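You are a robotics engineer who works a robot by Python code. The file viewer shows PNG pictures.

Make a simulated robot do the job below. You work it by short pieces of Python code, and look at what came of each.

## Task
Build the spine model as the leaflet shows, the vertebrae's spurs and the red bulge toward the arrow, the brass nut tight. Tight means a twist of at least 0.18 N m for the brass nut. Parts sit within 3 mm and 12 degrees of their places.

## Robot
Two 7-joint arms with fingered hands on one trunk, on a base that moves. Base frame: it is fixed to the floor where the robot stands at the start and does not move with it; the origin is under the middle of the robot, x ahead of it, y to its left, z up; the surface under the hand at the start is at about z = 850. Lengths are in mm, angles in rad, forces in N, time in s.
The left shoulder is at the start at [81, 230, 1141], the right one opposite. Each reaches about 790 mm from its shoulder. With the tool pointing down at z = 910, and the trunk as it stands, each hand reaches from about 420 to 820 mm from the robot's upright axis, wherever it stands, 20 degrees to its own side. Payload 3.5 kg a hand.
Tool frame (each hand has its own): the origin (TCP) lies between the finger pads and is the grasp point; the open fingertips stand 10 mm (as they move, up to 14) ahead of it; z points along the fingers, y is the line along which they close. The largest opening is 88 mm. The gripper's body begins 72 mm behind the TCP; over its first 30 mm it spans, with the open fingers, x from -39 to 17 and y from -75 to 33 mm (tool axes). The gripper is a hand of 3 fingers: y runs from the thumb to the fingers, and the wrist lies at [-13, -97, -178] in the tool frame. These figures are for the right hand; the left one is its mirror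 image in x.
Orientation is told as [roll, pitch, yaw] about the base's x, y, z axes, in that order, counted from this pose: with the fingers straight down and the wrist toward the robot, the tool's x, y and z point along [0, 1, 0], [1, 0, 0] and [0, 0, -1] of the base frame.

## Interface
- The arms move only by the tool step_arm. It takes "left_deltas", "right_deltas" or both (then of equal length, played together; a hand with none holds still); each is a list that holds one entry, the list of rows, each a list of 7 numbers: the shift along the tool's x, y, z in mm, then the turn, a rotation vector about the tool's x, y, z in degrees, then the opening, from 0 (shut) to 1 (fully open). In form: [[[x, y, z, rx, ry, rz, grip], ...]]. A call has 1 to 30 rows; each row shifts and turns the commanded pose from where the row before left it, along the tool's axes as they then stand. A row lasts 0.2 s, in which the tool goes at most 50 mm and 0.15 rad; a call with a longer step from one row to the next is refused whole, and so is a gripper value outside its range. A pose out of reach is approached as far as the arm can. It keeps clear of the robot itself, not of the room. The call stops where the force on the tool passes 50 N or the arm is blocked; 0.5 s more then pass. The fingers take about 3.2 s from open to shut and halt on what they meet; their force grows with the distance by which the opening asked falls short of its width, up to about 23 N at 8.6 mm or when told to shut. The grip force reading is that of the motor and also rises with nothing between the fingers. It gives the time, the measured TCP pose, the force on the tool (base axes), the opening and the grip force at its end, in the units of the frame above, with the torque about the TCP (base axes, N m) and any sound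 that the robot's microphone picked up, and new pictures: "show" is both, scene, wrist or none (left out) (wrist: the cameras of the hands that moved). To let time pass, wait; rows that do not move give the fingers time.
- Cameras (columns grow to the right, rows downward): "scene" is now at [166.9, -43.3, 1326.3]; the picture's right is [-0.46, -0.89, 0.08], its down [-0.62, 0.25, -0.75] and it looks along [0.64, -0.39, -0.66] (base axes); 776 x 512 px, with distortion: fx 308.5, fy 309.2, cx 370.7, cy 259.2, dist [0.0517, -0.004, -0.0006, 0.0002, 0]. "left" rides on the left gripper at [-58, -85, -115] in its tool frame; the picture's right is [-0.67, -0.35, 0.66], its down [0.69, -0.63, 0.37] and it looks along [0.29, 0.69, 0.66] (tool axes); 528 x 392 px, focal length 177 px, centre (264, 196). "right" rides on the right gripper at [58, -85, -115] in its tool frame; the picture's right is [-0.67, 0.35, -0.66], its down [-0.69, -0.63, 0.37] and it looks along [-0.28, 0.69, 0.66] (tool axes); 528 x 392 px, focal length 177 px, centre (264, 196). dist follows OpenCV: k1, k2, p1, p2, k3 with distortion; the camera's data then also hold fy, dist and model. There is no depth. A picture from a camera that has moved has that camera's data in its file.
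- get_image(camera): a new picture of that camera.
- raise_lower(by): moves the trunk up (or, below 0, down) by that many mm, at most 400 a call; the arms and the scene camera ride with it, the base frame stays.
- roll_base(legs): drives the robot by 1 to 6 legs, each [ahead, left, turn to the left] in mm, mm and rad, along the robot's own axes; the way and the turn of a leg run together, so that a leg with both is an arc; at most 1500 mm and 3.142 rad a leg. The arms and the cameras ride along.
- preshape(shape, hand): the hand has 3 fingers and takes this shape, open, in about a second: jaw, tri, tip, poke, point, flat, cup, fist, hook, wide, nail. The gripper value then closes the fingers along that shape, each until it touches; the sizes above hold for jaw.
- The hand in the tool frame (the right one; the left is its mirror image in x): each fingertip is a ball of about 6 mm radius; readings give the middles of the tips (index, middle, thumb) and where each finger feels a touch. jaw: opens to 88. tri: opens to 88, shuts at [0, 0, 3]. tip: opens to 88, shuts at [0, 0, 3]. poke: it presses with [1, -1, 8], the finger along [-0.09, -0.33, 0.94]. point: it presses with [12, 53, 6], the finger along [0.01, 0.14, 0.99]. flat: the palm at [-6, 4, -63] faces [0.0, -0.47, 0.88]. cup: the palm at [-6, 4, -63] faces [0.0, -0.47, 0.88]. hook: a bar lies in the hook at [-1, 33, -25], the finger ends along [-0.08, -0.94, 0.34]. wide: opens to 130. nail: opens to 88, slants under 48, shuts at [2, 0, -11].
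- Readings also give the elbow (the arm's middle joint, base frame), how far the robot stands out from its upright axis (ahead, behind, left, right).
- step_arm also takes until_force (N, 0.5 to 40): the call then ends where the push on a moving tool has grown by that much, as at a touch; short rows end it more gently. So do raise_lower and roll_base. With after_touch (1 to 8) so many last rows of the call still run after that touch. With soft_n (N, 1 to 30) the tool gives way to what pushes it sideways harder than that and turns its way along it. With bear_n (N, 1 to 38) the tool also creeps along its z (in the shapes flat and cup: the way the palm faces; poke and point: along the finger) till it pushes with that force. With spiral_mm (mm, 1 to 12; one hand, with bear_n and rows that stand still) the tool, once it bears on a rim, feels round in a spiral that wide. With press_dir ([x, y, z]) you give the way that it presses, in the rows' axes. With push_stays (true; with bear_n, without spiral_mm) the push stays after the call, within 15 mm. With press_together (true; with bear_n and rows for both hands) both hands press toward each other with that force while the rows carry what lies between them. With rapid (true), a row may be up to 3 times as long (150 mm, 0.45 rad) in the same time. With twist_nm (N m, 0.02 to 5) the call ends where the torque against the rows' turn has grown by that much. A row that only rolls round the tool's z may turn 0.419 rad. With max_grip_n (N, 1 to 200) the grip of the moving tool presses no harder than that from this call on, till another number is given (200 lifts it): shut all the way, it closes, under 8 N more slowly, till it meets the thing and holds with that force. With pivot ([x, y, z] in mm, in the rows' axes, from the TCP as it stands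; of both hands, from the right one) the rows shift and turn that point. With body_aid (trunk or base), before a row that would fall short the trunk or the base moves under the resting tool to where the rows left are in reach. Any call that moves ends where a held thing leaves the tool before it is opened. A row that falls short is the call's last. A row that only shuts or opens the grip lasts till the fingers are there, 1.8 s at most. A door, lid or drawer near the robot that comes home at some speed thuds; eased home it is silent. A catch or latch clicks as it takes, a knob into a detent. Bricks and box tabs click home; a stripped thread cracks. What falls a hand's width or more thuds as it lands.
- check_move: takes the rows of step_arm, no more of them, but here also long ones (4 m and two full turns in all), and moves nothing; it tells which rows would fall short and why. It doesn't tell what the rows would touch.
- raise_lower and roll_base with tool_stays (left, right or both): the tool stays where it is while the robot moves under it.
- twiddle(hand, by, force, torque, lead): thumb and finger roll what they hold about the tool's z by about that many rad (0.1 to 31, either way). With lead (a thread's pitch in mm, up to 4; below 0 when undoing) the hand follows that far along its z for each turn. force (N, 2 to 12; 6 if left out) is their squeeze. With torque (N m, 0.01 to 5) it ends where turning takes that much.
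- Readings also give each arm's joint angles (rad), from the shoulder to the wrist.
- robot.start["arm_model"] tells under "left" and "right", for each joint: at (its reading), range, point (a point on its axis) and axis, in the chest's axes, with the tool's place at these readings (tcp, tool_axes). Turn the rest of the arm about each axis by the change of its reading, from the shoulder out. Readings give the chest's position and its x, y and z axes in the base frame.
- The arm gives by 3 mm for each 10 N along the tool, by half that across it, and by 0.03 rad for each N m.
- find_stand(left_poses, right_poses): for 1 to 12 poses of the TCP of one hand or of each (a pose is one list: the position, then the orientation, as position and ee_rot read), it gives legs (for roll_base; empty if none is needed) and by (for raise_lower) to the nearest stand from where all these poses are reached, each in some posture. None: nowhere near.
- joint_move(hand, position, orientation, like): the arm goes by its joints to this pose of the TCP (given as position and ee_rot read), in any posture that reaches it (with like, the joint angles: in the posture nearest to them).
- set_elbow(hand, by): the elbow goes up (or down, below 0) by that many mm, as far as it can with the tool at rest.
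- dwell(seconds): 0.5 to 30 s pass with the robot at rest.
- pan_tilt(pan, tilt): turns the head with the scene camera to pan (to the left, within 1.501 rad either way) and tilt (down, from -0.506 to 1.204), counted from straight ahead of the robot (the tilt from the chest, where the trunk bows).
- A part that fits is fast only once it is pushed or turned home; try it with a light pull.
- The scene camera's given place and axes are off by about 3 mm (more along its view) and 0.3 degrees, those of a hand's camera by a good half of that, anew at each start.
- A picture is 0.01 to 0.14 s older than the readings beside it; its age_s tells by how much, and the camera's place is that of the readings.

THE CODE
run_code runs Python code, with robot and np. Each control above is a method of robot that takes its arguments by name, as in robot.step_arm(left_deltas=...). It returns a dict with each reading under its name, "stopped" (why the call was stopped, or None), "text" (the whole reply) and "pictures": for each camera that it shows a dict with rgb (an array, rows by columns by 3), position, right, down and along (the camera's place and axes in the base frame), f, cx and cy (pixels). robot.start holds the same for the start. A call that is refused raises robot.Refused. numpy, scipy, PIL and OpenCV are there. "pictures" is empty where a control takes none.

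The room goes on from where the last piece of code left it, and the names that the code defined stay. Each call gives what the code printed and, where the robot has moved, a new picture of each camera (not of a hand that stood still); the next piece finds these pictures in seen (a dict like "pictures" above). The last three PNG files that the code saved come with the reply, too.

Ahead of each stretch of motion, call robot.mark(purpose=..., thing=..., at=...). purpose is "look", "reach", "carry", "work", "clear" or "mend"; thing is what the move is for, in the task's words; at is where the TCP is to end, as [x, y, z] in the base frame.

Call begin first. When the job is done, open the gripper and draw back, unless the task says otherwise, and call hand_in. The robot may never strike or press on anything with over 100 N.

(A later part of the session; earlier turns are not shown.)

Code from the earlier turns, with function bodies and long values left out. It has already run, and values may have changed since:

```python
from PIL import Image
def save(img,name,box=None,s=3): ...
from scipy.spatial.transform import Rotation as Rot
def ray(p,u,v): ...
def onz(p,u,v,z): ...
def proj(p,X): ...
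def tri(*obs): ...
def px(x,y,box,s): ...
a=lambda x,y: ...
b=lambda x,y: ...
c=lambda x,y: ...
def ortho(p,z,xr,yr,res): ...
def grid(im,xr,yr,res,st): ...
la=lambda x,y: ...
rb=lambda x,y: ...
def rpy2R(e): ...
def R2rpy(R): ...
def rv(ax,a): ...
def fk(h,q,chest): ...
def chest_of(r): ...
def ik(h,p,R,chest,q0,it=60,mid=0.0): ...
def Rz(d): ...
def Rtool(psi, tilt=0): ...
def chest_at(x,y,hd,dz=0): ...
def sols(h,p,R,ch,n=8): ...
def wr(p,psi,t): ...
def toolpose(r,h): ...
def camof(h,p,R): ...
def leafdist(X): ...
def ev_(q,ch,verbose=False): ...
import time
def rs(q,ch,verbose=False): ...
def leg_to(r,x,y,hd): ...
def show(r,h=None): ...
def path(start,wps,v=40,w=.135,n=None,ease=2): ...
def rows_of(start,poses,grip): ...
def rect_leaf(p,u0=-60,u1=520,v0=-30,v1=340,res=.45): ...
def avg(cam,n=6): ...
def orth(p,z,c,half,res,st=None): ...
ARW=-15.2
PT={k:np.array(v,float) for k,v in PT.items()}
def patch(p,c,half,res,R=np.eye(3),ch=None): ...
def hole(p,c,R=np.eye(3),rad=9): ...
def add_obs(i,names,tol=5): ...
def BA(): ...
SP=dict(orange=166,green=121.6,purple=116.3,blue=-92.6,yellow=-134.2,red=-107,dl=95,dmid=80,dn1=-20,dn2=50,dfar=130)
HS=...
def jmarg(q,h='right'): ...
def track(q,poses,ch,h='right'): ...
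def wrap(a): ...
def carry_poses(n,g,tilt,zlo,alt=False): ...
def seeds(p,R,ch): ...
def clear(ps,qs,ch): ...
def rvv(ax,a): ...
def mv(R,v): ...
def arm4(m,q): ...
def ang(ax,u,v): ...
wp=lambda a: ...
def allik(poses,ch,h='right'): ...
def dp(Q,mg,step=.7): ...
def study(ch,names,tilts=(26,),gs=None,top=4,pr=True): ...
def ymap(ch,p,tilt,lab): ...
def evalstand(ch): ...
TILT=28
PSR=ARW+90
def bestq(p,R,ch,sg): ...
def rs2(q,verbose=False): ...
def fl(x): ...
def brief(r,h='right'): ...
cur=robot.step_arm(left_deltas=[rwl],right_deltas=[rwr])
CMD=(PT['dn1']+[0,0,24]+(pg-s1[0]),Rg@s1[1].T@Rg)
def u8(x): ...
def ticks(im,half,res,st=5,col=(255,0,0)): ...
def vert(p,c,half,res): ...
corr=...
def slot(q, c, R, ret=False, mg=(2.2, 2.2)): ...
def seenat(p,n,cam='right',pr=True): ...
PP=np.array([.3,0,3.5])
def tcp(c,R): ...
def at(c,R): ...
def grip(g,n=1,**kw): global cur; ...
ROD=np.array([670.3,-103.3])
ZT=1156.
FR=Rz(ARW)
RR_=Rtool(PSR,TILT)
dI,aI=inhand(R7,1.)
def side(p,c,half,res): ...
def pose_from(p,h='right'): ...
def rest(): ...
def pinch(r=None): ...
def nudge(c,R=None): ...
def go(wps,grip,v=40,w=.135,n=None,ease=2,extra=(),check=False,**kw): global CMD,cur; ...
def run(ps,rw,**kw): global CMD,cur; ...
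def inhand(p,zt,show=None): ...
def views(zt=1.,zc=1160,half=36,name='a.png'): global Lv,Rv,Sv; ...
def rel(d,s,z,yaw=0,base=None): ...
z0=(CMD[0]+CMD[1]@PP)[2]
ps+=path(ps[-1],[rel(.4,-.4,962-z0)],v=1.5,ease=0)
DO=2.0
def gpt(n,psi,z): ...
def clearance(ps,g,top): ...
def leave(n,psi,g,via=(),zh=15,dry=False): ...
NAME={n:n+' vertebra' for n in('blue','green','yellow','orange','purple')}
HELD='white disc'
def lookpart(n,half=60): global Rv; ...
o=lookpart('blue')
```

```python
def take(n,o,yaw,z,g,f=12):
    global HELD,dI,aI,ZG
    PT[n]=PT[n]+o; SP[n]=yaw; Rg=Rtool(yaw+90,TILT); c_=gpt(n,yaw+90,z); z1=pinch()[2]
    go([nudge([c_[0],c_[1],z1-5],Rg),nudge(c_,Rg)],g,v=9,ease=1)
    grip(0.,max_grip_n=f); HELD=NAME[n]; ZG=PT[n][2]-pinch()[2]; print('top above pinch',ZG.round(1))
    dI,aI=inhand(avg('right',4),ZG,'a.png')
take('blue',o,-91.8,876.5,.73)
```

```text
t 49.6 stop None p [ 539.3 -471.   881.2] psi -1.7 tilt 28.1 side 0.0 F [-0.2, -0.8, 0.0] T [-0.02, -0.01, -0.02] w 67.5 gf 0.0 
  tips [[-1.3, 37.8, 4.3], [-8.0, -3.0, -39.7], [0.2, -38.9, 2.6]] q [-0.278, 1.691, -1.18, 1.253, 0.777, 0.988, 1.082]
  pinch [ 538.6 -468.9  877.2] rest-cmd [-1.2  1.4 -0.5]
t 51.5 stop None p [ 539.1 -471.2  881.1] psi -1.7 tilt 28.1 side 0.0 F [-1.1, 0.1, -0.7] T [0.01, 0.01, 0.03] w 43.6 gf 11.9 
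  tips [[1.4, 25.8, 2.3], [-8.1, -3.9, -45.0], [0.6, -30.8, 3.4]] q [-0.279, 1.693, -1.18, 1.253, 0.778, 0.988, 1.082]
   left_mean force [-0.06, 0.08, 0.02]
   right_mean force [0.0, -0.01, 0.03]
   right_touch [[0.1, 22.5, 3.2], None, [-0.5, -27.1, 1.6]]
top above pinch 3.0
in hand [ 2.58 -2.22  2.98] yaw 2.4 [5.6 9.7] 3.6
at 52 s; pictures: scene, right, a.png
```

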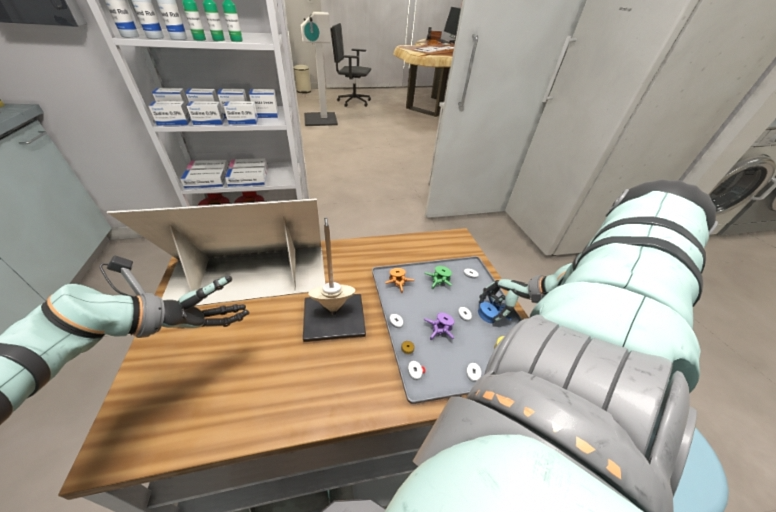

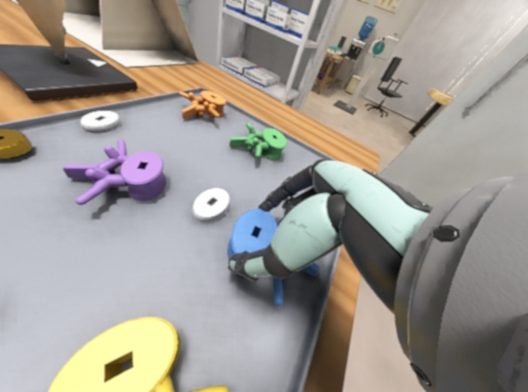

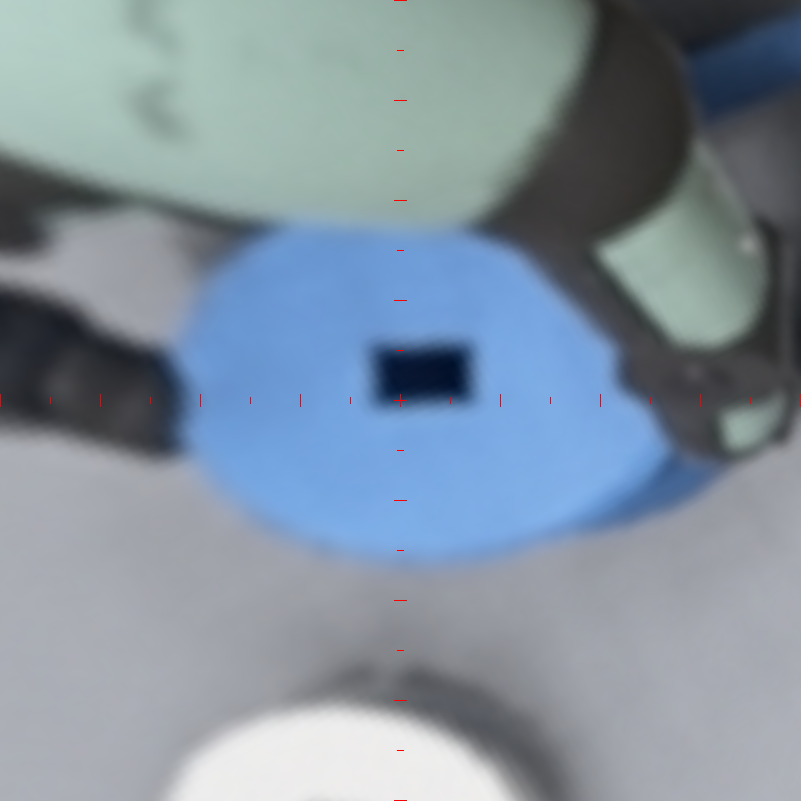

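```python
RODC=np.array([670.0,-103.2]); SEAT=966.1
def carry(th,via,dry=False):
    global HOV
    Rr_=Rtool(PSR-aI,TILT); hov=np.array([*RODC,ZT+7+th-ZG])-Rz(ARW-aI)@[dI[0],dI[1],0]; HOV=hov
    c0=CMD[0]+CMD[1]@PP
    wps=[at(c0+[0,0,50],CMD[1])]+list(via)+[at(hov+[-22,-55,18],Rr_),at(hov+[-1,-4,10],Rr_),at(hov,Rr_)]
    ps,rw=go(wps,0.,check=True); txt=robot.check_move(right_deltas=[rows_of(CMD,ps[len(ps)%2::2] if len(ps)>30 else ps,0.)])['text']
    print(len(rw),txt.split('\n')[0],clearance(ps,.55,0))
    if dry or not txt.startswith('every'): return
    robot.mark(purpose='carry',thing=HELD,at=fl(tcp([hov[0],hov[1],SEAT+th-ZG],Rr_))); run(ps,rw)
    views(ZG,zc=1156+th/2); inhand(Rv,ZG)
carry(25.6,[at([600,-310,1100],Rtool(45,TILT))])
```

```text
17 every row is in reach rod 34 leaflet 148
t 55.3 stop None p [ 669.5 -100.4 1188.6] psi 72.5 tilt 28.2 side -0.1 F [-0.3, -0.4, -0.2] T [0.01, 0.0, 0.01] w 43.4 gf 11.9 
  tips [[0.0, 25.9, 2.9], [-8.1, -1.9, -49.6], [0.9, -31.2, 3.7]] q [-0.937, 2.494, 0.379, 1.157, -0.267, 1.588, 1.538]
   right_touch [[-1.1, 23.2, 3.8], None, [-0.3, -27.9, 1.9]]
  pinch [ 668.9  -99.8 1186.2] rest-cmd [0.7 0.5 0.6]
in hand [ 2.49 -2.35  2.98] yaw 1.0 [5.6 9.6] 3.1
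at 55 s; pictures: scene, right, a.png
```

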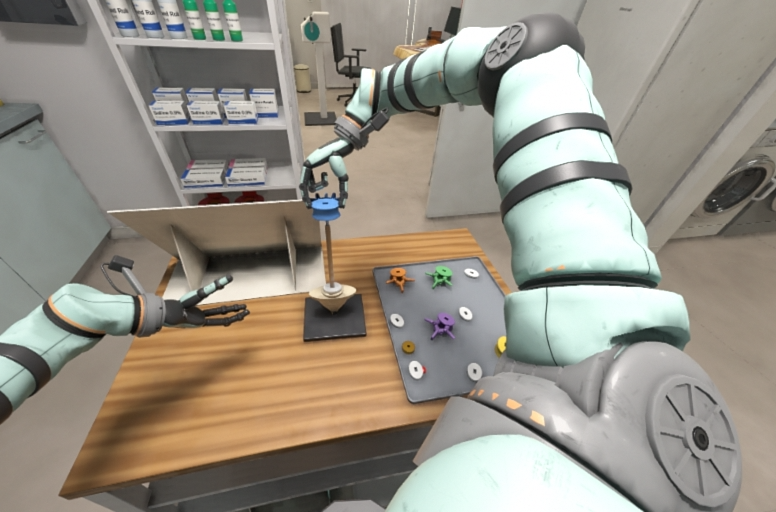

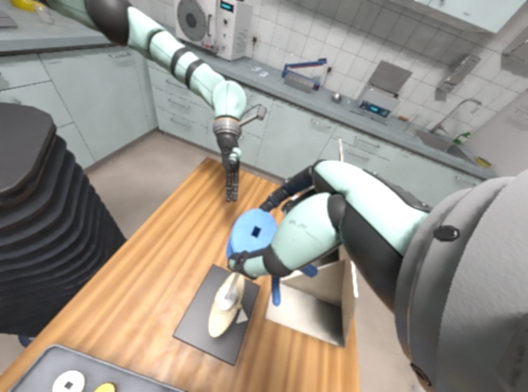

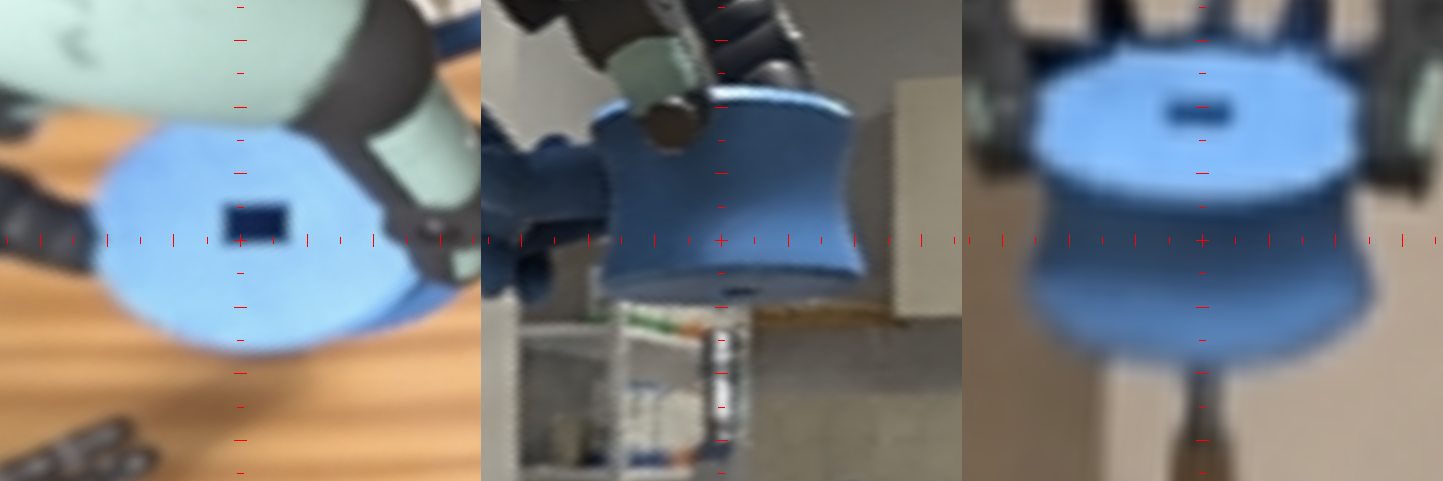

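```python
def adj(d,s,z,w=(0,0,0),base=None):
    p,R=base or CMD; F=R@Rtool(90,TILT).T; c=p+R@PP+F@[dI[0],dI[1],ZG]; M=Rot.from_rotvec(FR@np.radians(w)).as_matrix()
    return c+M@(p-c)+FR@[d,s,z],M@R
def thread(d,s,w,depth,f=3,v=3.5):
    wps=[adj(d,s,-3,w),adj(d,s,-depth,w)]
    ps=path(CMD,wps[:1],n=2,ease=0); ps+=path(ps[-1],wps[1:],v=v,ease=0)
    run(ps,rows_of(CMD,ps,0.),until_force=f); views(ZG,zc=pinch()[2]-10)
w_=(1.3,-3.6,.7)
print(robot.check_move(right_deltas=[rows_of(CMD,[adj(.3,-.75,-3,w_),adj(.3,-.75,-200,w_)],0.)])['text'])
thread(.3,-.75,w_,45)
```

```text
right hand would fall short: row 2 (row 2: joint 1, 2 at its end (1 is at the shoulder); short by 96.0 mm and 0.0 rad; another posture of the arm reaches the last pose; with body_aid the robot looks for a place from which the rows are in reach)
right fingertips at the last pose, as now bent (base frame): [[677.0, -76.0, 987.0], [696.0, -112.0, 1031.0], [659.0, -130.0, 986.0]]
t 58.7 stop None p [ 671.5 -100.6 1144.5] psi 73.5 tilt 24.6 side 1.4 F [0.3, 0.3, -0.9] T [0.03, 0.01, 0.0] w 42.7 gf 11.6 
  tips [[0.0, 25.9, 2.9], [-8.1, -1.9, -49.6], [0.2, -30.8, 2.2]] q [-1.002, 2.477, 0.4, 1.236, -0.199, 1.421, 1.48]
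   right_touch [[-0.6, 23.3, 2.6], None, [-0.4, -27.1, 1.9]]
  pinch [ 668.5 -101.5 1141. ] rest-cmd [ 0.1 -0.4  0.5]
at 59 s; pictures: scene, right, a.png
```

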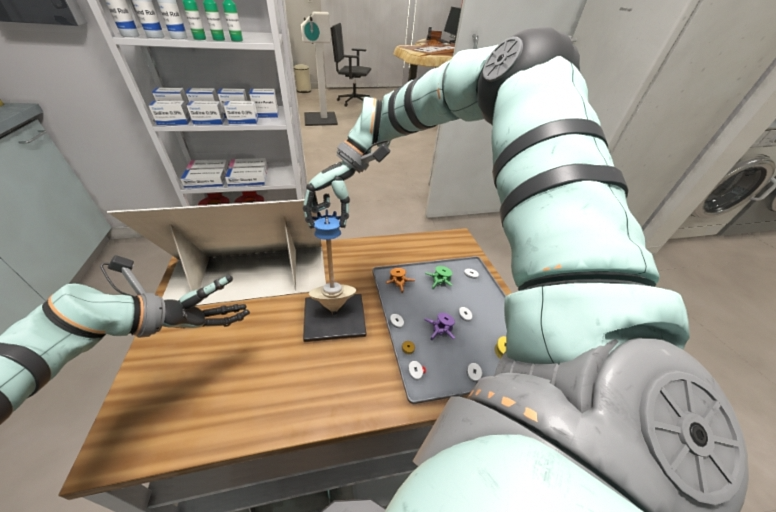

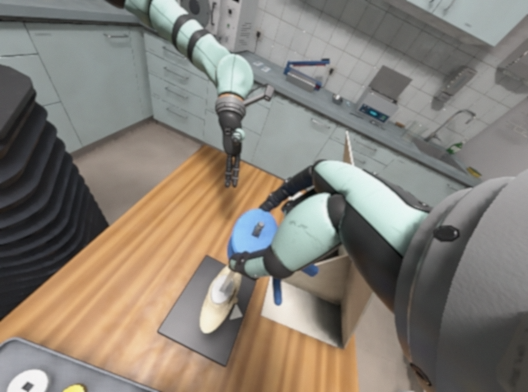

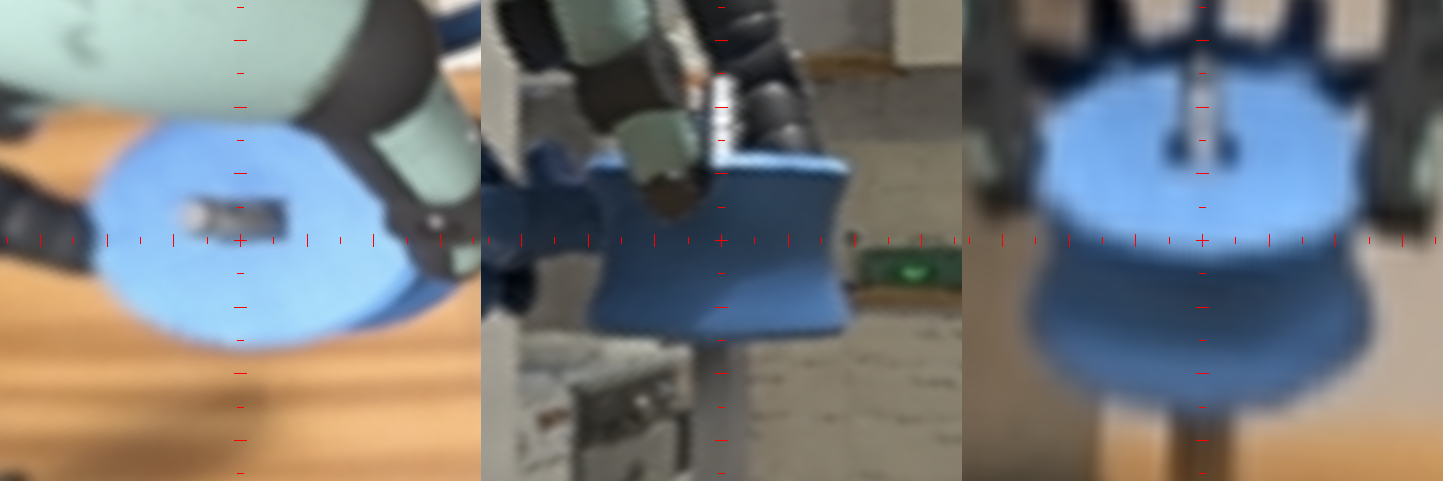

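```python
ch=chest_of(cur); qn=np.array(cur['right_joint angles']); pn,Rn,_,_=fk('right',qn,ch); print(cur['right_elbow'])
def jac(q):
    P_,R_,pts,axs=fk('right',q,ch); return P_,R_,pts,np.vstack([np.cross(axs,P_-pts).T/300,axs.T])
for sg in (1,-1):
    q=qn.copy(); prev=None
    for i in range(60):
        P_,R_,pts,J=jac(q); nv=np.linalg.svd(J)[2][-1]
        nv=nv*np.sign(nv@prev) if prev is not None else nv*sg*np.sign(nv[0]); prev=nv
        if i%5==0: print(sg,q.round(2),pts[3].round(),jmarg(q).min().round(2))
        q=q+.1*nv
        for k in range(2):
            P_,R_,pts,J=jac(q); q=q+np.linalg.pinv(J)@np.r_[(pn-P_)/300,Rot.from_matrix(Rn@R_.T).as_rotvec()]
```

```text
[460.4, -270.1, 1413.1]
1 [-1.    2.48  0.4   1.24 -0.2   1.42  1.48] [ 459. -271. 1413.] 0.09
1 [-0.93  2.64  0.1   1.24  0.07  1.5   1.27] [ 463. -231. 1431.] -0.08
1 [-0.94  2.83 -0.18  1.24  0.32  1.66  1.05] [ 468. -183. 1436.] -0.27
1 [-1.01  3.02 -0.43  1.24  0.51  1.89  0.82] [ 473. -133. 1423.] -0.46
1 [-1.13  3.19 -0.68  1.23  0.63  2.18  0.6 ] [ 479.  -93. 1394.] -0.62
1 [-1.26  3.31 -0.91  1.22  0.66  2.51  0.37] [ 483.  -67. 1359.] -0.74
1 [-1.37  3.37 -1.08  1.22  0.56  2.85  0.1 ] [ 486.  -56. 1330.] -0.81
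1 [-1.41  3.39 -1.13  1.21  0.31  3.16 -0.19] [ 486.  -54. 1321.] -0.82
1 [-1.37  3.37 -1.08  1.22 -0.01  3.43 -0.47] [ 486.  -56. 1329.] -0.81
1 [-1.3   3.33 -0.97  1.22 -0.35  3.67 -0.7 ] [ 484.  -62. 1348.] -0.81
1 [-1.21  3.26 -0.82  1.22 -0.69  3.91 -0.89] [ 482.  -75. 1373.] -1.04
1 [-1.11  3.16 -0.64  1.23 -1.04  4.14 -1.03] [ 478.  -98. 1399.] -1.28
-1 [-1.    2.48  0.4   1.24 -0.2   1.42  1.48] [ 459. -271. 1413.] 0.09
-1 [-1.17  2.36  0.74  1.23 -0.45  1.41  1.64] [ 457. -298. 1391.] -0.01
-1 [-1.39  2.3   1.11  1.22 -0.67  1.43  1.75] [ 456. -315. 1369.] -0.24
-1 [-1.64  2.27  1.48  1.21 -0.87  1.47  1.83] [ 455. -325. 1349.] -0.49
-1 [-1.9   2.28  1.85  1.21 -1.06  1.53  1.89] [ 455. -332. 1328.] -0.75
-1 [-2.15  2.33  2.22  1.22 -1.27  1.61  1.94] [ 455. -335. 1304.] -0.99
-1 [-2.34  2.41  2.58  1.23 -1.52  1.74  1.96] [ 456. -333. 1273.] -1.19
-1 [-2.46  2.54  2.88  1.24 -1.81  1.92  1.95] [ 457. -321. 1238.] -1.3
-1 [-2.49  2.69  3.12  1.24 -2.15  2.15  1.87] [ 460. -301. 1206.] -1.34
-1 [-2.48  2.83  3.31  1.24 -2.49  2.39  1.72] [ 463. -275. 1182.] -1.32
-1 [-2.44  2.93  3.45  1.24 -2.84  2.63  1.52] [ 466. -251. 1168.] -1.29
-1 [-2.41  3.    3.55  1.24 -3.18  2.87  1.28] [ 469. -232. 1161.] -1.26
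at 59 s; pictures: none, as the robot has not moved
```

```python
ON=CMD
up=adj(0,0,70); qa,e=ik('right',up[0],up[1],ch,qn); print(qa.round(2),e)
Q,mg,el=allik([up],ch)
for q3 in (-.7,-1.0,-1.3):
    j=[j for j in range(64) if Q[0,j,5]>0 and abs(Q[0,j,2]-q3)<.01][0]; qb=Q[0,j]; print(qb.round(2),el[0,j].round())
    for t in np.linspace(0,1,9):
        p,R,pts,_=fk('right',qa+(qb-qa)*t,ch); print('  ',p.round(),np.degrees(Rot.from_matrix(R@up[1].T).as_rotvec()).round())
```

```text
[-0.86  2.48  0.36  1.17 -0.29  1.58  1.54] 0.0004965444526028762
[ 0.99  1.52 -0.7   1.34 -1.36  1.78  2.05] [ 470. -345. 1307.]
   [ 670. -102. 1213.] [ 0. -0.  0.]
   [ 671. -155. 1250.] [-1. -3. -5.]
   [ 665. -199. 1267.] [ -1.  -5. -10.]
   [ 659. -229. 1266.] [  1.  -4. -13.]
   [ 655. -240. 1253.] [  2.  -3. -14.]
   [ 657. -231. 1235.] [  4.  -1. -13.]
   [ 662. -202. 1219.] [  4.   1. -10.]
   [ 667. -157. 1210.] [ 3.  1. -6.]
   [ 670. -102. 1213.] [0. 0. 0.]
[ 1.18  1.59 -1.    1.35 -1.2   1.69  2.02] [ 465. -345. 1332.]
   [ 670. -102. 1213.] [ 0. -0.  0.]
   [ 673. -158. 1252.] [-1. -4. -6.]
   [ 668. -205. 1270.] [ -1.  -6. -11.]
   [ 662. -236. 1268.] [  1.  -5. -15.]
   [ 659. -246. 1254.] [  3.  -4. -16.]
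   [ 661. -235. 1234.] [  5.  -1. -15.]
   [ 665. -203. 1217.] [  5.   1. -12.]
   [ 669. -156. 1209.] [ 4.  1. -6.]
   [ 670. -102. 1213.] [0. 0. 0.]
[ 1.39  1.62 -1.3   1.35 -1.08  1.63  1.98] [ 462. -343. 1352.]
   [ 670. -102. 1213.] [ 0. -0.  0.]
   [ 674. -162. 1254.] [-1. -5. -7.]
   [ 670. -213. 1273.] [ -0.  -7. -13.]
   [ 664. -246. 1270.] [  2.  -6. -17.]
   [ 661. -255. 1252.] [  4.  -4. -18.]
   [ 663. -240. 1230.] [  6.  -1. -17.]
   [ 668. -203. 1213.] [  6.   1. -13.]
   [ 671. -154. 1207.] [ 4.  2. -7.]
   [ 670. -102. 1213.] [0. 0. 0.]
at 59 s; pictures: none, as the robot has not moved
```

```python
robot.mark(purpose='mend',thing='blue vertebra',at=fl(up[0]))
go([up],0.,v=20,ease=1)
j=[j for j in range(64) if Q[0,j,5]>0 and abs(Q[0,j,2]+.7)<.01][0]
if not cur['stopped'] and cur['right_grip_width']>40:
    cur=robot.joint_move(hand='right',position=fl(up[0]),orientation=fl(R2rpy(up[1])),like=fl(Q[0,j])); CMD=up; brief(cur)
    robot.mark(purpose='carry',thing=HELD,at=fl(adj(0,0,-152,base=ON)[0]))
    go([adj(0,0,44,base=ON)],0.,v=14,ease=1)
    views(ZG,zc=1168); inhand(Rv,ZG)
```

```text
t 60.1 stop None p [ 670.6 -101.6 1215.6] psi 73.4 tilt 24.5 side 1.2 F [-1.0, -0.6, 0.1] T [-0.02, 0.02, 0.0] w 42.6 gf 11.8 
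  tips [[0.0, 25.9, 2.9], [-8.1, -1.9, -49.6], [0.2, -30.8, 2.2]] q [-0.841, 2.45, 0.393, 1.189, -0.339, 1.569, 1.576]
   right_touch [[-0.6, 24.0, 2.4], None, [-1.7, -26.7, 1.7]]
  pinch [ 668.6 -101.2 1212.7] rest-cmd [ 0.2 -0.   2.2]
Traceback (most recent call last):
  File "code48", line 6, in <module>
    cur=robot.joint_move(hand='right',position=fl(up[0]),orientation=fl(R2rpy(up[1])),like=fl(Q[0,j])); CMD=up; brief(cur)
Refused: it found no way there; nothing moved
at 60 s; pictures: scene, right
```

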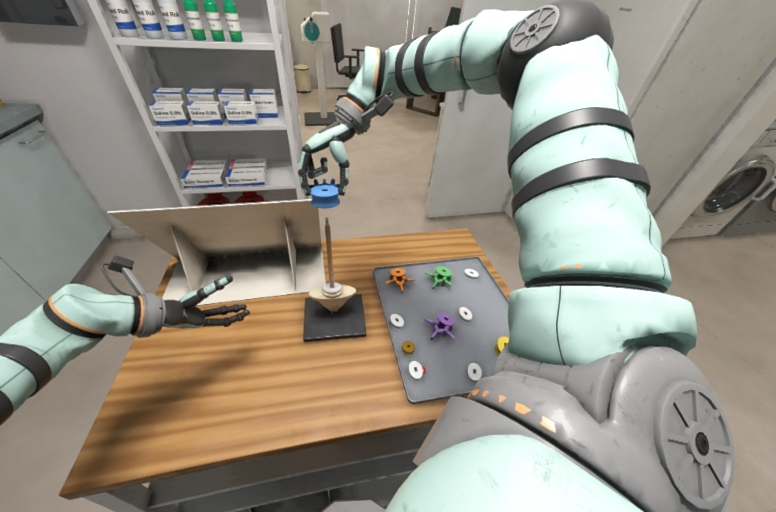

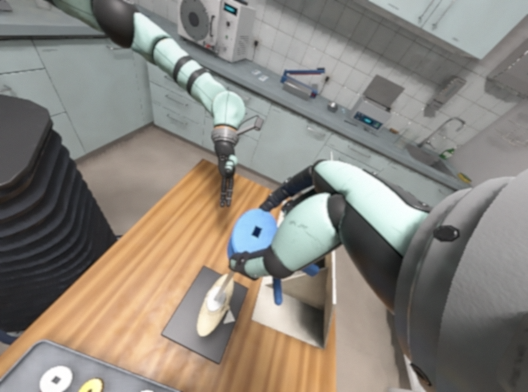

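```python
qa=np.array(cur['right_joint angles'])
for dv in ([0,-30,25],[-5,-90,35]):
    tgt=(up[0]+dv,up[1]); Q,mg,el=allik([tgt],ch); j=[j for j in range(64) if Q[0,j,5]>0 and abs(Q[0,j,2]+.7)<.01][0]; qb=Q[0,j]
    print(qb.round(2),[fk('right',qa+(qb-qa)*t,ch)[0].round().tolist() for t in (.25,.5,.75)])
    try:
        robot.mark(purpose='mend',thing='blue vertebra',at=fl(tgt[0]))
        cur=robot.joint_move(hand='right',position=fl(tgt[0]),orientation=fl(R2rpy(tgt[1])),like=fl(qb)); CMD=tgt; brief(cur); break
    except robot.Refused as e: print(dv,e)
```

```text
[ 1.02  1.57 -0.7   1.27 -1.39  1.91  1.95] [[662.0, -196.0, 1276.0], [653.0, -242.0, 1270.0], [659.0, -216.0, 1242.0]]
[0, -30, 25] it found no way there; nothing moved
[ 0.97  1.66 -0.7   1.18 -1.4   2.06  1.75] [[662.0, -198.0, 1281.0], [649.0, -255.0, 1284.0], [652.0, -250.0, 1258.0]]
[-5, -90, 35] it found no way there; nothing moved
at 60 s; pictures: scene
```

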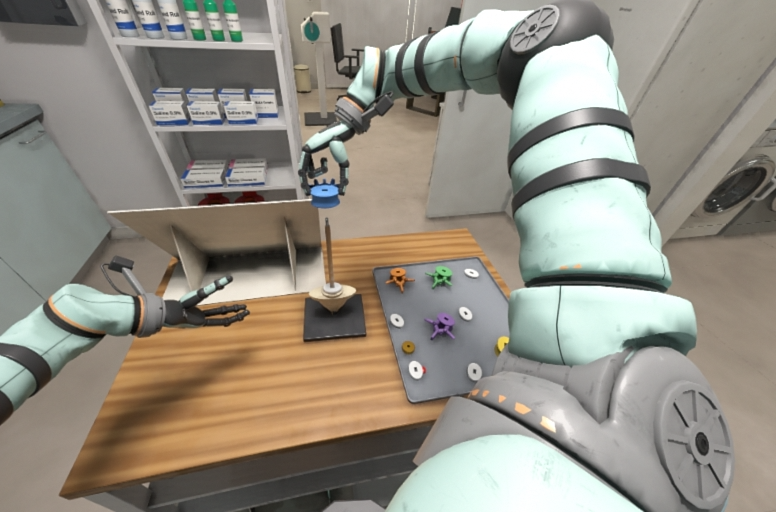

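```python
a1=(np.array([660,-215,1255.]),up[1])
robot.mark(purpose='mend',thing='blue vertebra',at=fl(a1[0]))
ps,rw=go([a1],0.,check=True); txt=robot.check_move(right_deltas=[rw])['text']; print(txt)
if txt.startswith('every'):
    run(ps,rw); qa=np.array(cur['right_joint angles'])
    tgt=(np.array([662,-190,1245.]),up[1]); Q,mg,el=allik([tgt],ch); j=[j for j in range(64) if Q[0,j,5]>0 and abs(Q[0,j,2]+.7)<.01][0]; qb=Q[0,j]
    print(qb.round(2),[fk('right',qa+(qb-qa)*t,ch)[0].round().tolist() for t in (.25,.5,.75)])
    try:
        cur=robot.joint_move(hand='right',position=fl(tgt[0]),orientation=fl(R2rpy(tgt[1])),like=fl(qb)); CMD=tgt; brief(cur)
    except robot.Refused as e: print(e)
```

```text
every row is in reach
right fingertips at the last pose, as now bent (base frame): [[666.0, -190.0, 1253.0], [686.0, -227.0, 1297.0], [650.0, -245.0, 1253.0]]
t 61.6 stop None p [ 660.7 -216.4 1254.6] psi 73.2 tilt 24.6 side 1.6 F [-0.7, 0.3, -1.0] T [-0.03, 0.03, -0.02] w 42.6 gf 12.3 
  tips [[0.0, 25.9, 2.9], [-8.1, -1.9, -49.6], [0.2, -30.8, 2.2]] q [-0.702, 2.292, 0.258, 1.019, -0.614, 1.957, 1.354]
   right_touch [[-0.9, 23.8, 3.5], None, [-1.4, -26.9, 2.2]]
  pinch [ 658.7 -214.9 1252.1] rest-cmd [ 0.3 -0.5  0.2]
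[ 0.95  1.67 -0.7   1.21 -1.37  2.02  1.77] [[642.0, -267.0, 1278.0], [637.0, -283.0, 1266.0], [646.0, -254.0, 1246.0]]
it found no way there; nothing moved
at 62 s; pictures: scene, right
```

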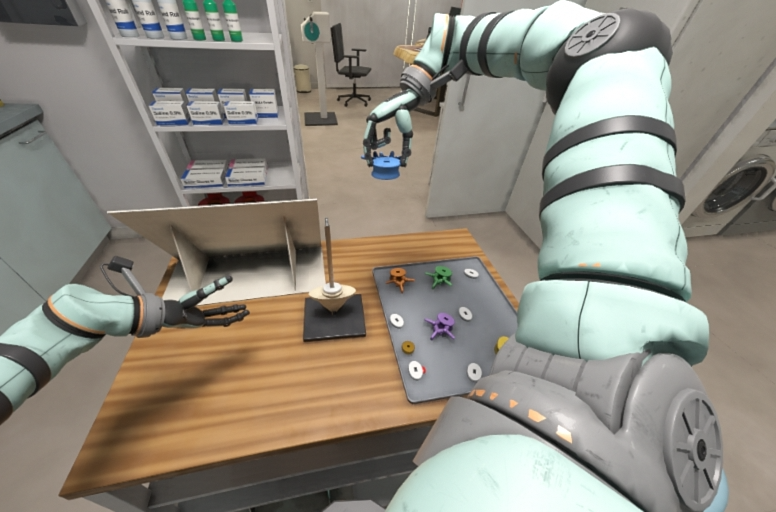

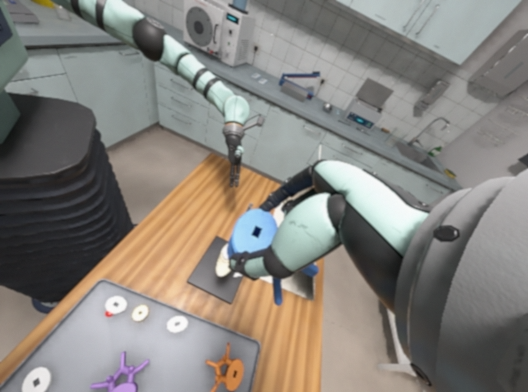

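```python
hovp=adj(0,0,44,base=ON); lowp=adj(0,0,-155,base=ON)
t=time.time(); good=[]
for v_ in [(640,-290,1250),(600,-290,1240),(560,-260,1240),(640,-330,1200),(600,-320,1180),(560,-300,1180),(520,-260,1200),(640,-340,1120),(580,-340,1100),(540,-340,1150),(600,-390,1150),(560,-400,1050),(540,-440,980)]:
    ps=path(CMD,[(np.array(v_,float),up[1]),(hovp[0]+[-20,-60,15],up[1]),hovp],v=45); ps=ps[:29]+[lowp]
    txt=robot.check_move(right_deltas=[rows_of(CMD,ps,0.)])['text']; print(v_,len(ps),txt.split('\n')[0][:130])
def manifold(qn,n=40):
    pn,Rn,_,_=fk('right',qn,ch)
    for sg in (1,-1):
        q=qn.copy(); prev=None
        for i in range(n):
            P_,R_,pts,J=jac(q); nv=np.linalg.svd(J)[2][-1]
            nv=nv*np.sign(nv@prev) if prev is not None else nv*sg*np.sign(nv[0]); prev=nv
            if i%5==0: print(sg,q.round(2),pts[3].round(),jmarg(q).min().round(2))
            if jmarg(q).min()<0: break
            q=q+.1*nv
            for k in range(2):
                P_,R_,pts,J=jac(q); q=q+np.linalg.pinv(J)@np.r_[(pn-P_)/300,Rot.from_matrix(Rn@R_.T).as_rotvec()]
manifold(np.array(cur['right_joint angles']))
```

```text
(640, -290, 1250) 10 right hand would fall short: row 10 (row 10: joint 1, 2 at its end (1 is at the shoulder); short by 97.0 mm and 0.0 rad; another p
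(600, -290, 1240) 10 every row is in reach
(560, -260, 1240) 11 every row is in reach
(640, -330, 1200) 12 right hand would fall short: row 12 (row 12: joint 1, 2 at its end (1 is at the shoulder); short by 94.0 mm and 0.0 rad; another p
(600, -320, 1180) 12 every row is in reach
(560, -300, 1180) 12 every row is in reach
(520, -260, 1200) 12 every row is in reach
(640, -340, 1120) 13 right hand would fall short: row 5, 13 (row 5: joint 1 at its end (1 is at the shoulder); short by 21.0 mm and 0.0 rad; another po
(580, -340, 1100) 15 every row is in reach
(540, -340, 1150) 14 every row is in reach
(600, -390, 1150) 15 right hand would fall short: row 15 (row 15: joint 1, 2 at its end (1 is at the shoulder); short by 93.0 mm and 0.0 rad; another p
(560, -400, 1050) 18 right hand would fall short: row 18 (row 18: joint 1, 2 at its end (1 is at the shoulder); short by 96.0 mm and 0.0 rad; another p
(540, -440, 980) 22 right hand would fall short: row 22 (row 22: joint 1, 2 at its end (1 is at the shoulder); short by 94.0 mm and 0.0 rad; another p
1 [-0.7   2.29  0.26  1.02 -0.61  1.96  1.35] [ 422. -323. 1426.] 0.27
1 [-0.67  2.45 -0.07  1.02 -0.35  2.    1.16] [ 427. -290. 1448.] 0.11
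-1 [-0.7   2.29  0.26  1.02 -0.61  1.96  1.35] [ 422. -323. 1426.] 0.27
-1 [-0.87  2.19  0.64  1.01 -0.84  1.97  1.47] [ 421. -342. 1404.] 0.28
-1 [-1.12  2.14  1.03  0.99 -1.    2.    1.53] [ 422. -351. 1389.] 0.03
at 62 s; pictures: scene
```

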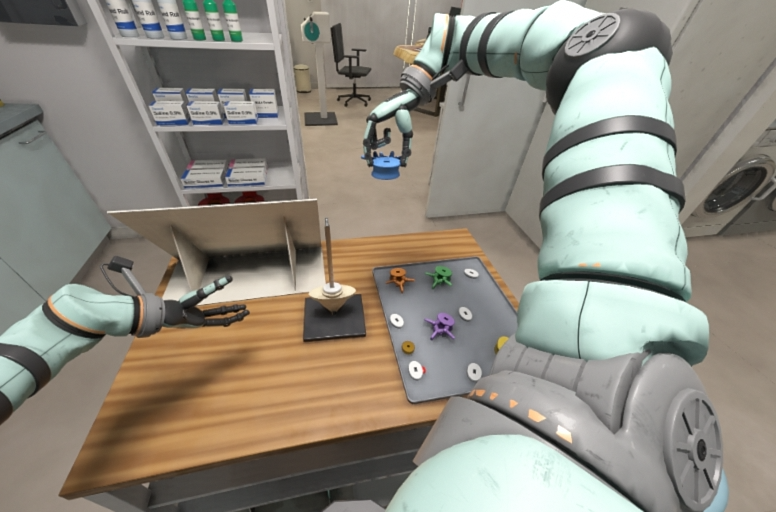

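```python
ps=path(CMD,[(np.array([570,-275,1235.]),up[1]),(hovp[0]+[-20,-55,20],up[1]),(hovp[0]+[-1,-4,11],up[1]),hovp],v=30)
txt=robot.check_move(right_deltas=[rows_of(CMD,ps+[lowp],0.)])['text']; print(len(ps),txt)
if txt.startswith('every'):
    robot.mark(purpose='mend',thing='blue vertebra',at=fl(hovp[0]))
    run(ps,rows_of(CMD,ps,0.)); views(ZG,zc=1168); inhand(Rv,ZG)
    print(robot.check_move(right_deltas=[rows_of(CMD,[lowp],0.)])['text'])
```

```text
13 every row is in reach
right fingertips at the last pose, as now bent (base frame): [[676.0, -76.0, 987.0], [696.0, -113.0, 1031.0], [660.0, -131.0, 987.0]]
t 64.8 stop None p [ 669.6 -102.9 1186.9] psi 73.3 tilt 24.5 side 1.6 F [-0.6, -0.1, 0.1] T [-0.02, -0.01, 0.01] w 42.6 gf 12.1 
  tips [[0.0, 25.9, 2.9], [-8.1, -1.9, -49.6], [0.2, -30.8, 2.2]] q [0.742, 1.4, -0.344, 1.377, -1.585, 1.873, 2.075]
   right_touch [[-0.9, 24.1, 2.7], None, [-1.4, -27.0, 1.7]]
  pinch [ 667.9 -101.4 1184.7] rest-cmd [-0.6 -0.3  0.2]
in hand [ 3.05 -1.99  2.98] yaw 1.4 [5.6 9.5] 3.5
every row is in reach
right fingertips at the last pose, as now bent (base frame): [[676.0, -76.0, 987.0], [696.0, -113.0, 1031.0], [660.0, -131.0, 987.0]]
at 65 s; pictures: scene, right, a.png
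```

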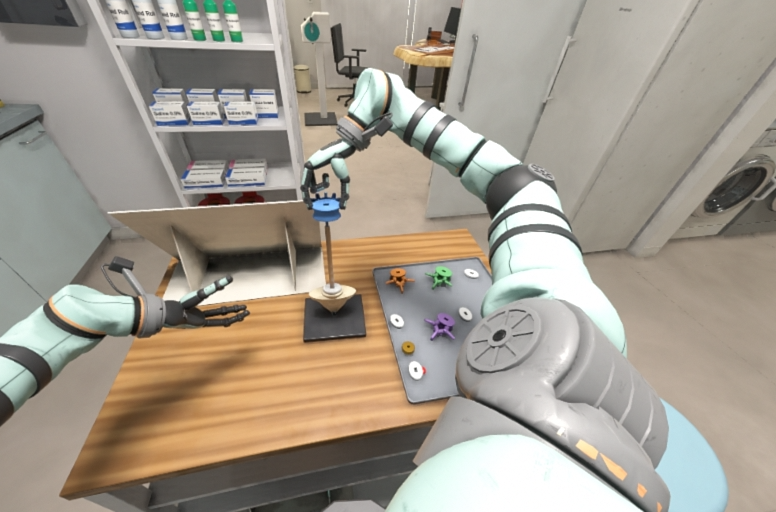

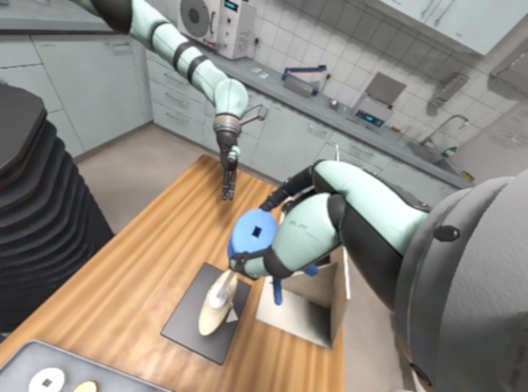

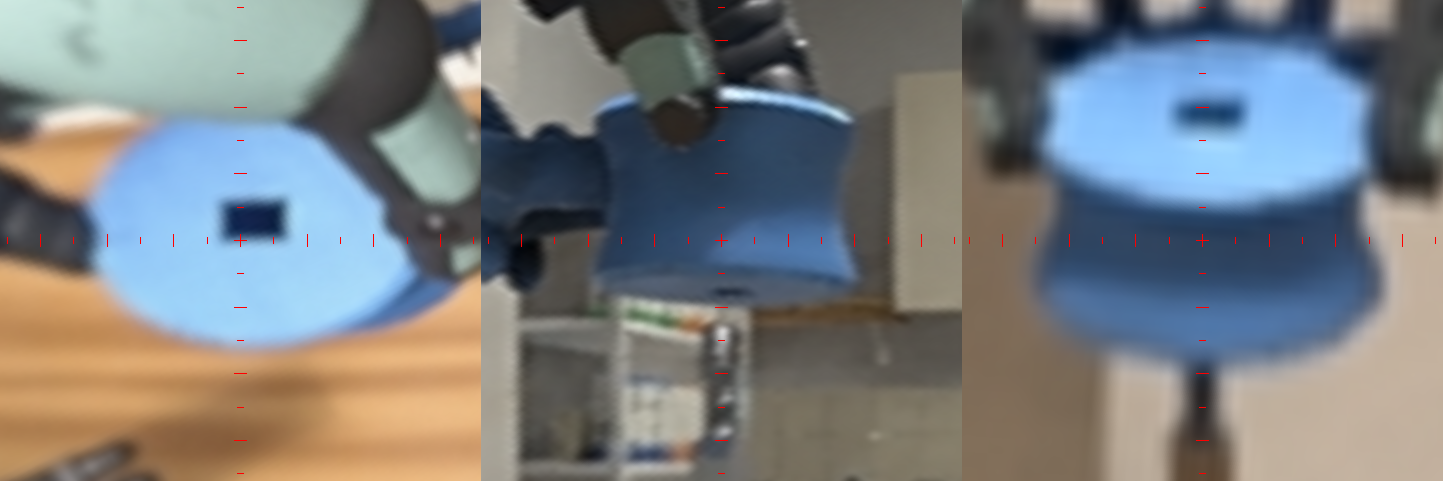

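```python
def seat(d,s,w,th,f=4):
    global SEAT
    robot.mark(purpose='carry',thing=HELD,at=fl(adj(d,s,SEAT+th-ZG-(CMD[0]+CMD[1]@PP)[2],w)[0]))
    z0=(CMD[0]+CMD[1]@PP)[2]; ze=SEAT+th-ZG-z0; zs=max(1129+th-ZG-z0,ze+3); k=(zs-ze)/170
    ps=path(CMD,[adj(d,s,-3,w)],n=2,ease=0); ps+=path(ps[-1],[adj(d,s,zs,w)],v=4,ease=0)
    if zs>ze+4: ps+=path(ps[-1],[adj(d+.6*k,s-1.2*k,ze+3,w)],v=20,ease=0)
    ps+=path(ps[-1],[adj(d+.6*k,s-1.2*k,ze-4,w)],v=1.5,ease=0)
    run(ps,rows_of(CMD,ps,0.),until_force=f); z=pinch()[2]
    print('rows',len(ps),'underside at %.1f, seat expected %.1f'%(z+ZG-th,SEAT),'cmd',(CMD[0]+CMD[1]@PP).round(1)); views(ZG,zc=z-10)
seat(.5,1.0,(0,0,0),25.6)
```

```text
t 74.7 stop stopped in row 23 (right hand): the force on the tool changed by as much as was asked; the commanded pose now lies on the row's line, as far along as the tool got p [ 670.1 -100.8  993.3] psi 73.4 tilt 24.5 side 1.6 F [0.1, -0.1, 1.8] T [-0.07, 0.02, 0.01] w 42.7 gf 11.7 
  tips [[0.0, 25.9, 2.9], [-8.1, -1.9, -49.6], [1.3, -30.7, 1.7]] q [0.478, 1.171, -0.393, 1.292, -1.614, 1.578, 1.925]
   right_touch [[-0.6, 23.2, 2.9], None, [0.3, -26.4, 1.8]]
   stopped in row 23 (right hand) the force on the tool changed by as much as was asked; the commanded pose now lies on the row's line, as far along as the tool got
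  pinch [ 668.8 -100.4  990.9] rest-cmd [-0.7  1.1 -0. ]
rows 23 underside at 968.2, seat expected 966.1 cmd [ 669.5 -101.5  990.9]
at 75 s; pictures: scene, right, a.png
```

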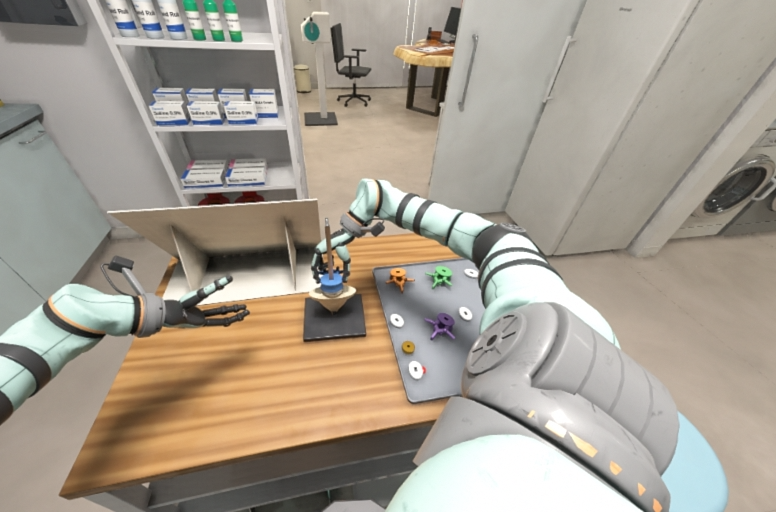

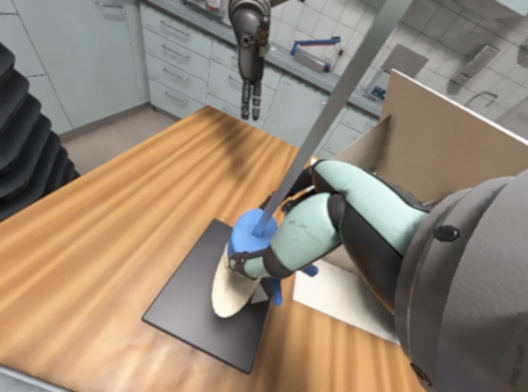

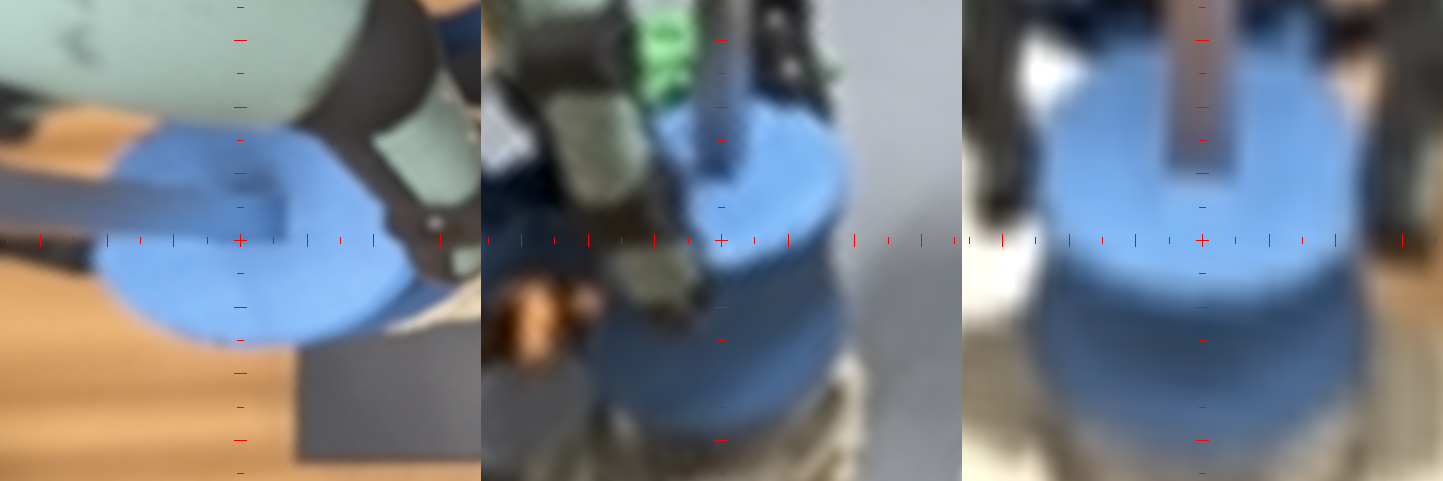

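```python
SEAT=993.3
def ok(ps):
    txt=robot.check_move(right_deltas=[rows_of(CMD,ps,.5)])['text']; return txt.split('\n')[0][:170]
def leave_wps(n,psi,via,zh):
    Rg=Rtool(psi,TILT); h_=gpt(n,psi,PT[n][2]+zh)
    return [rel(9,0,18),rel(26,-8,42),rel(28,-60,50)]+list(via)+[at(h_+[0,0,45],Rg),at(h_,Rg)]
def carry_wps(n,psi,via,th):
    Rg=Rtool(psi,TILT); c0=gpt(n,psi,PT[n][2]-2); hov=np.array([*RODC,ZT+7+th-2])-FR@[2,0,0]
    return [at(c0,Rg),at(c0+[0,0,50],Rg)]+list(via)+[at(hov+[-22,-55,18],RR_),at(hov,RR_),at([hov[0],hov[1],SEAT+th-6],RR_)]
def thin(ps,k=30):
    return ps if len(ps)<=k else [ps[i] for i in np.linspace(0,len(ps)-1,k).round().astype(int)]
def trial(n,psi,v1,v2,th):
    a_=thin(path(CMD,leave_wps(n,psi,v1,15),v=90,w=.4,ease=0),14); w2=carry_wps(n,psi,v2,th)
    b_=thin(path(w2[0],w2[1:-1],v=70,w=.35,ease=0),14); al=a_+[w2[0]]+b_+[w2[-1]]
    print(n,len(a_),len(al),ok(al),clearance(al,.6,0))
V=lambda x,y,z,a:at([x,y,z],Rtool(a,TILT))
for v1 in ([V(650,-240,1020,60)],[V(660,-230,1030,70),V(540,-250,970,40)]):
    for v2 in ([V(550,-210,1070,45)],[V(540,-215,1000,40)]):
        trial('red',-16,v1,v2,8.6)
```

```text
red 6 16 every row is in reach rod 18 leaflet 67
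red 6 16 every row is in reach rod 18 leaflet 67
red 7 17 every row is in reach rod 17 leaflet 65
red 7 17 every row is in reach rod 17 leaflet 65
at 75 s; pictures: scene
```

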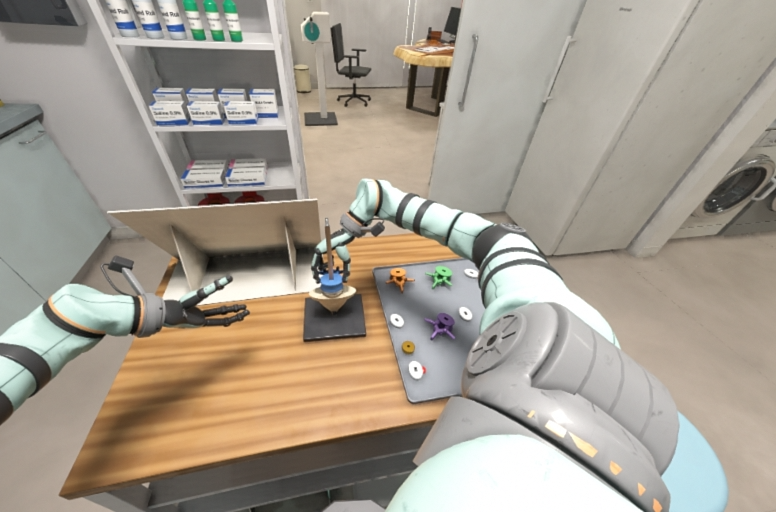

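```python
def leave(n,psi,grel,g,via=(),zh=13):
    wps=leave_wps(n,psi,via,zh); ps=path(CMD,wps); gs=[max(grel,g) if i<5 else g for i in range(len(ps))]; rw=rows_of(CMD,ps,gs)
    txt=ok(thin(ps)); print(len(rw),txt,clearance(ps,max(g,grel),0))
    if not txt.startswith('every'): return False
    robot.mark(purpose='clear',thing=HELD,at=fl(wps[2][0])); grip(grel)
    robot.mark(purpose='reach',thing=NAME[n],at=fl(tcp(gpt(n,psi,PT[n][2]-2),wps[-1][1]))); run(ps,rw); return True
def stack(name='b.png',zc=None,half=60):
    zc=zc or SEAT-20
    Image.fromarray(np.hstack([side(corr('left',avg('left',6)),(*ROD,zc),half,half/300),side(corr('scene',avg('scene',6)),(*ROD,zc),half,half/300)])).save(name)
SP['red']=-106
if leave('red',-16,.64,.49,via=[V(660,-230,1030,70),V(540,-240,980,40)],zh=17):
    o=lookpart('red'); stack()
```

```text
19 every row is in reach rod 16 leaflet 55
t 76.0 stop None p [ 669.9 -100.8  991.8] psi 73.4 tilt 24.5 side 1.7 F [0.4, -0.1, 0.8] T [-0.02, 0.03, 0.03] w 57.4 gf 0.1 
  tips [[-0.4, 34.0, 4.4], [-7.9, -3.7, -41.7], [0.3, -35.2, 2.1]] q [0.476, 1.169, -0.391, 1.293, -1.613, 1.576, 1.923]
   left_mean force [0.01, -0.15, 0.1]
   right_mean force [0.25, 0.13, 0.67]
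t 80.7 stop None p [ 466.2 -225.1  881.7] psi -16.1 tilt 28.3 side -0.2 F [0.3, -0.7, 0.0] T [0.0, 0.0, 0.0] w 41.6 gf 0.0 
  tips [[0.1, 27.3, 3.7], [-7.4, -3.1, -39.2], [-0.4, -27.9, 1.6]] q [-0.143, 1.726, -1.199, 2.318, 2.098, 1.082, -0.368]
  pinch [ 465.8 -222.   879.4] rest-cmd [-2.1  1.3 -0.9]
red off [-0.72  0.6   0.  ] yaw -107.4 [ 5.9 10. ] 5.8
at 81 s; pictures: scene, right, a.png, b.png
```

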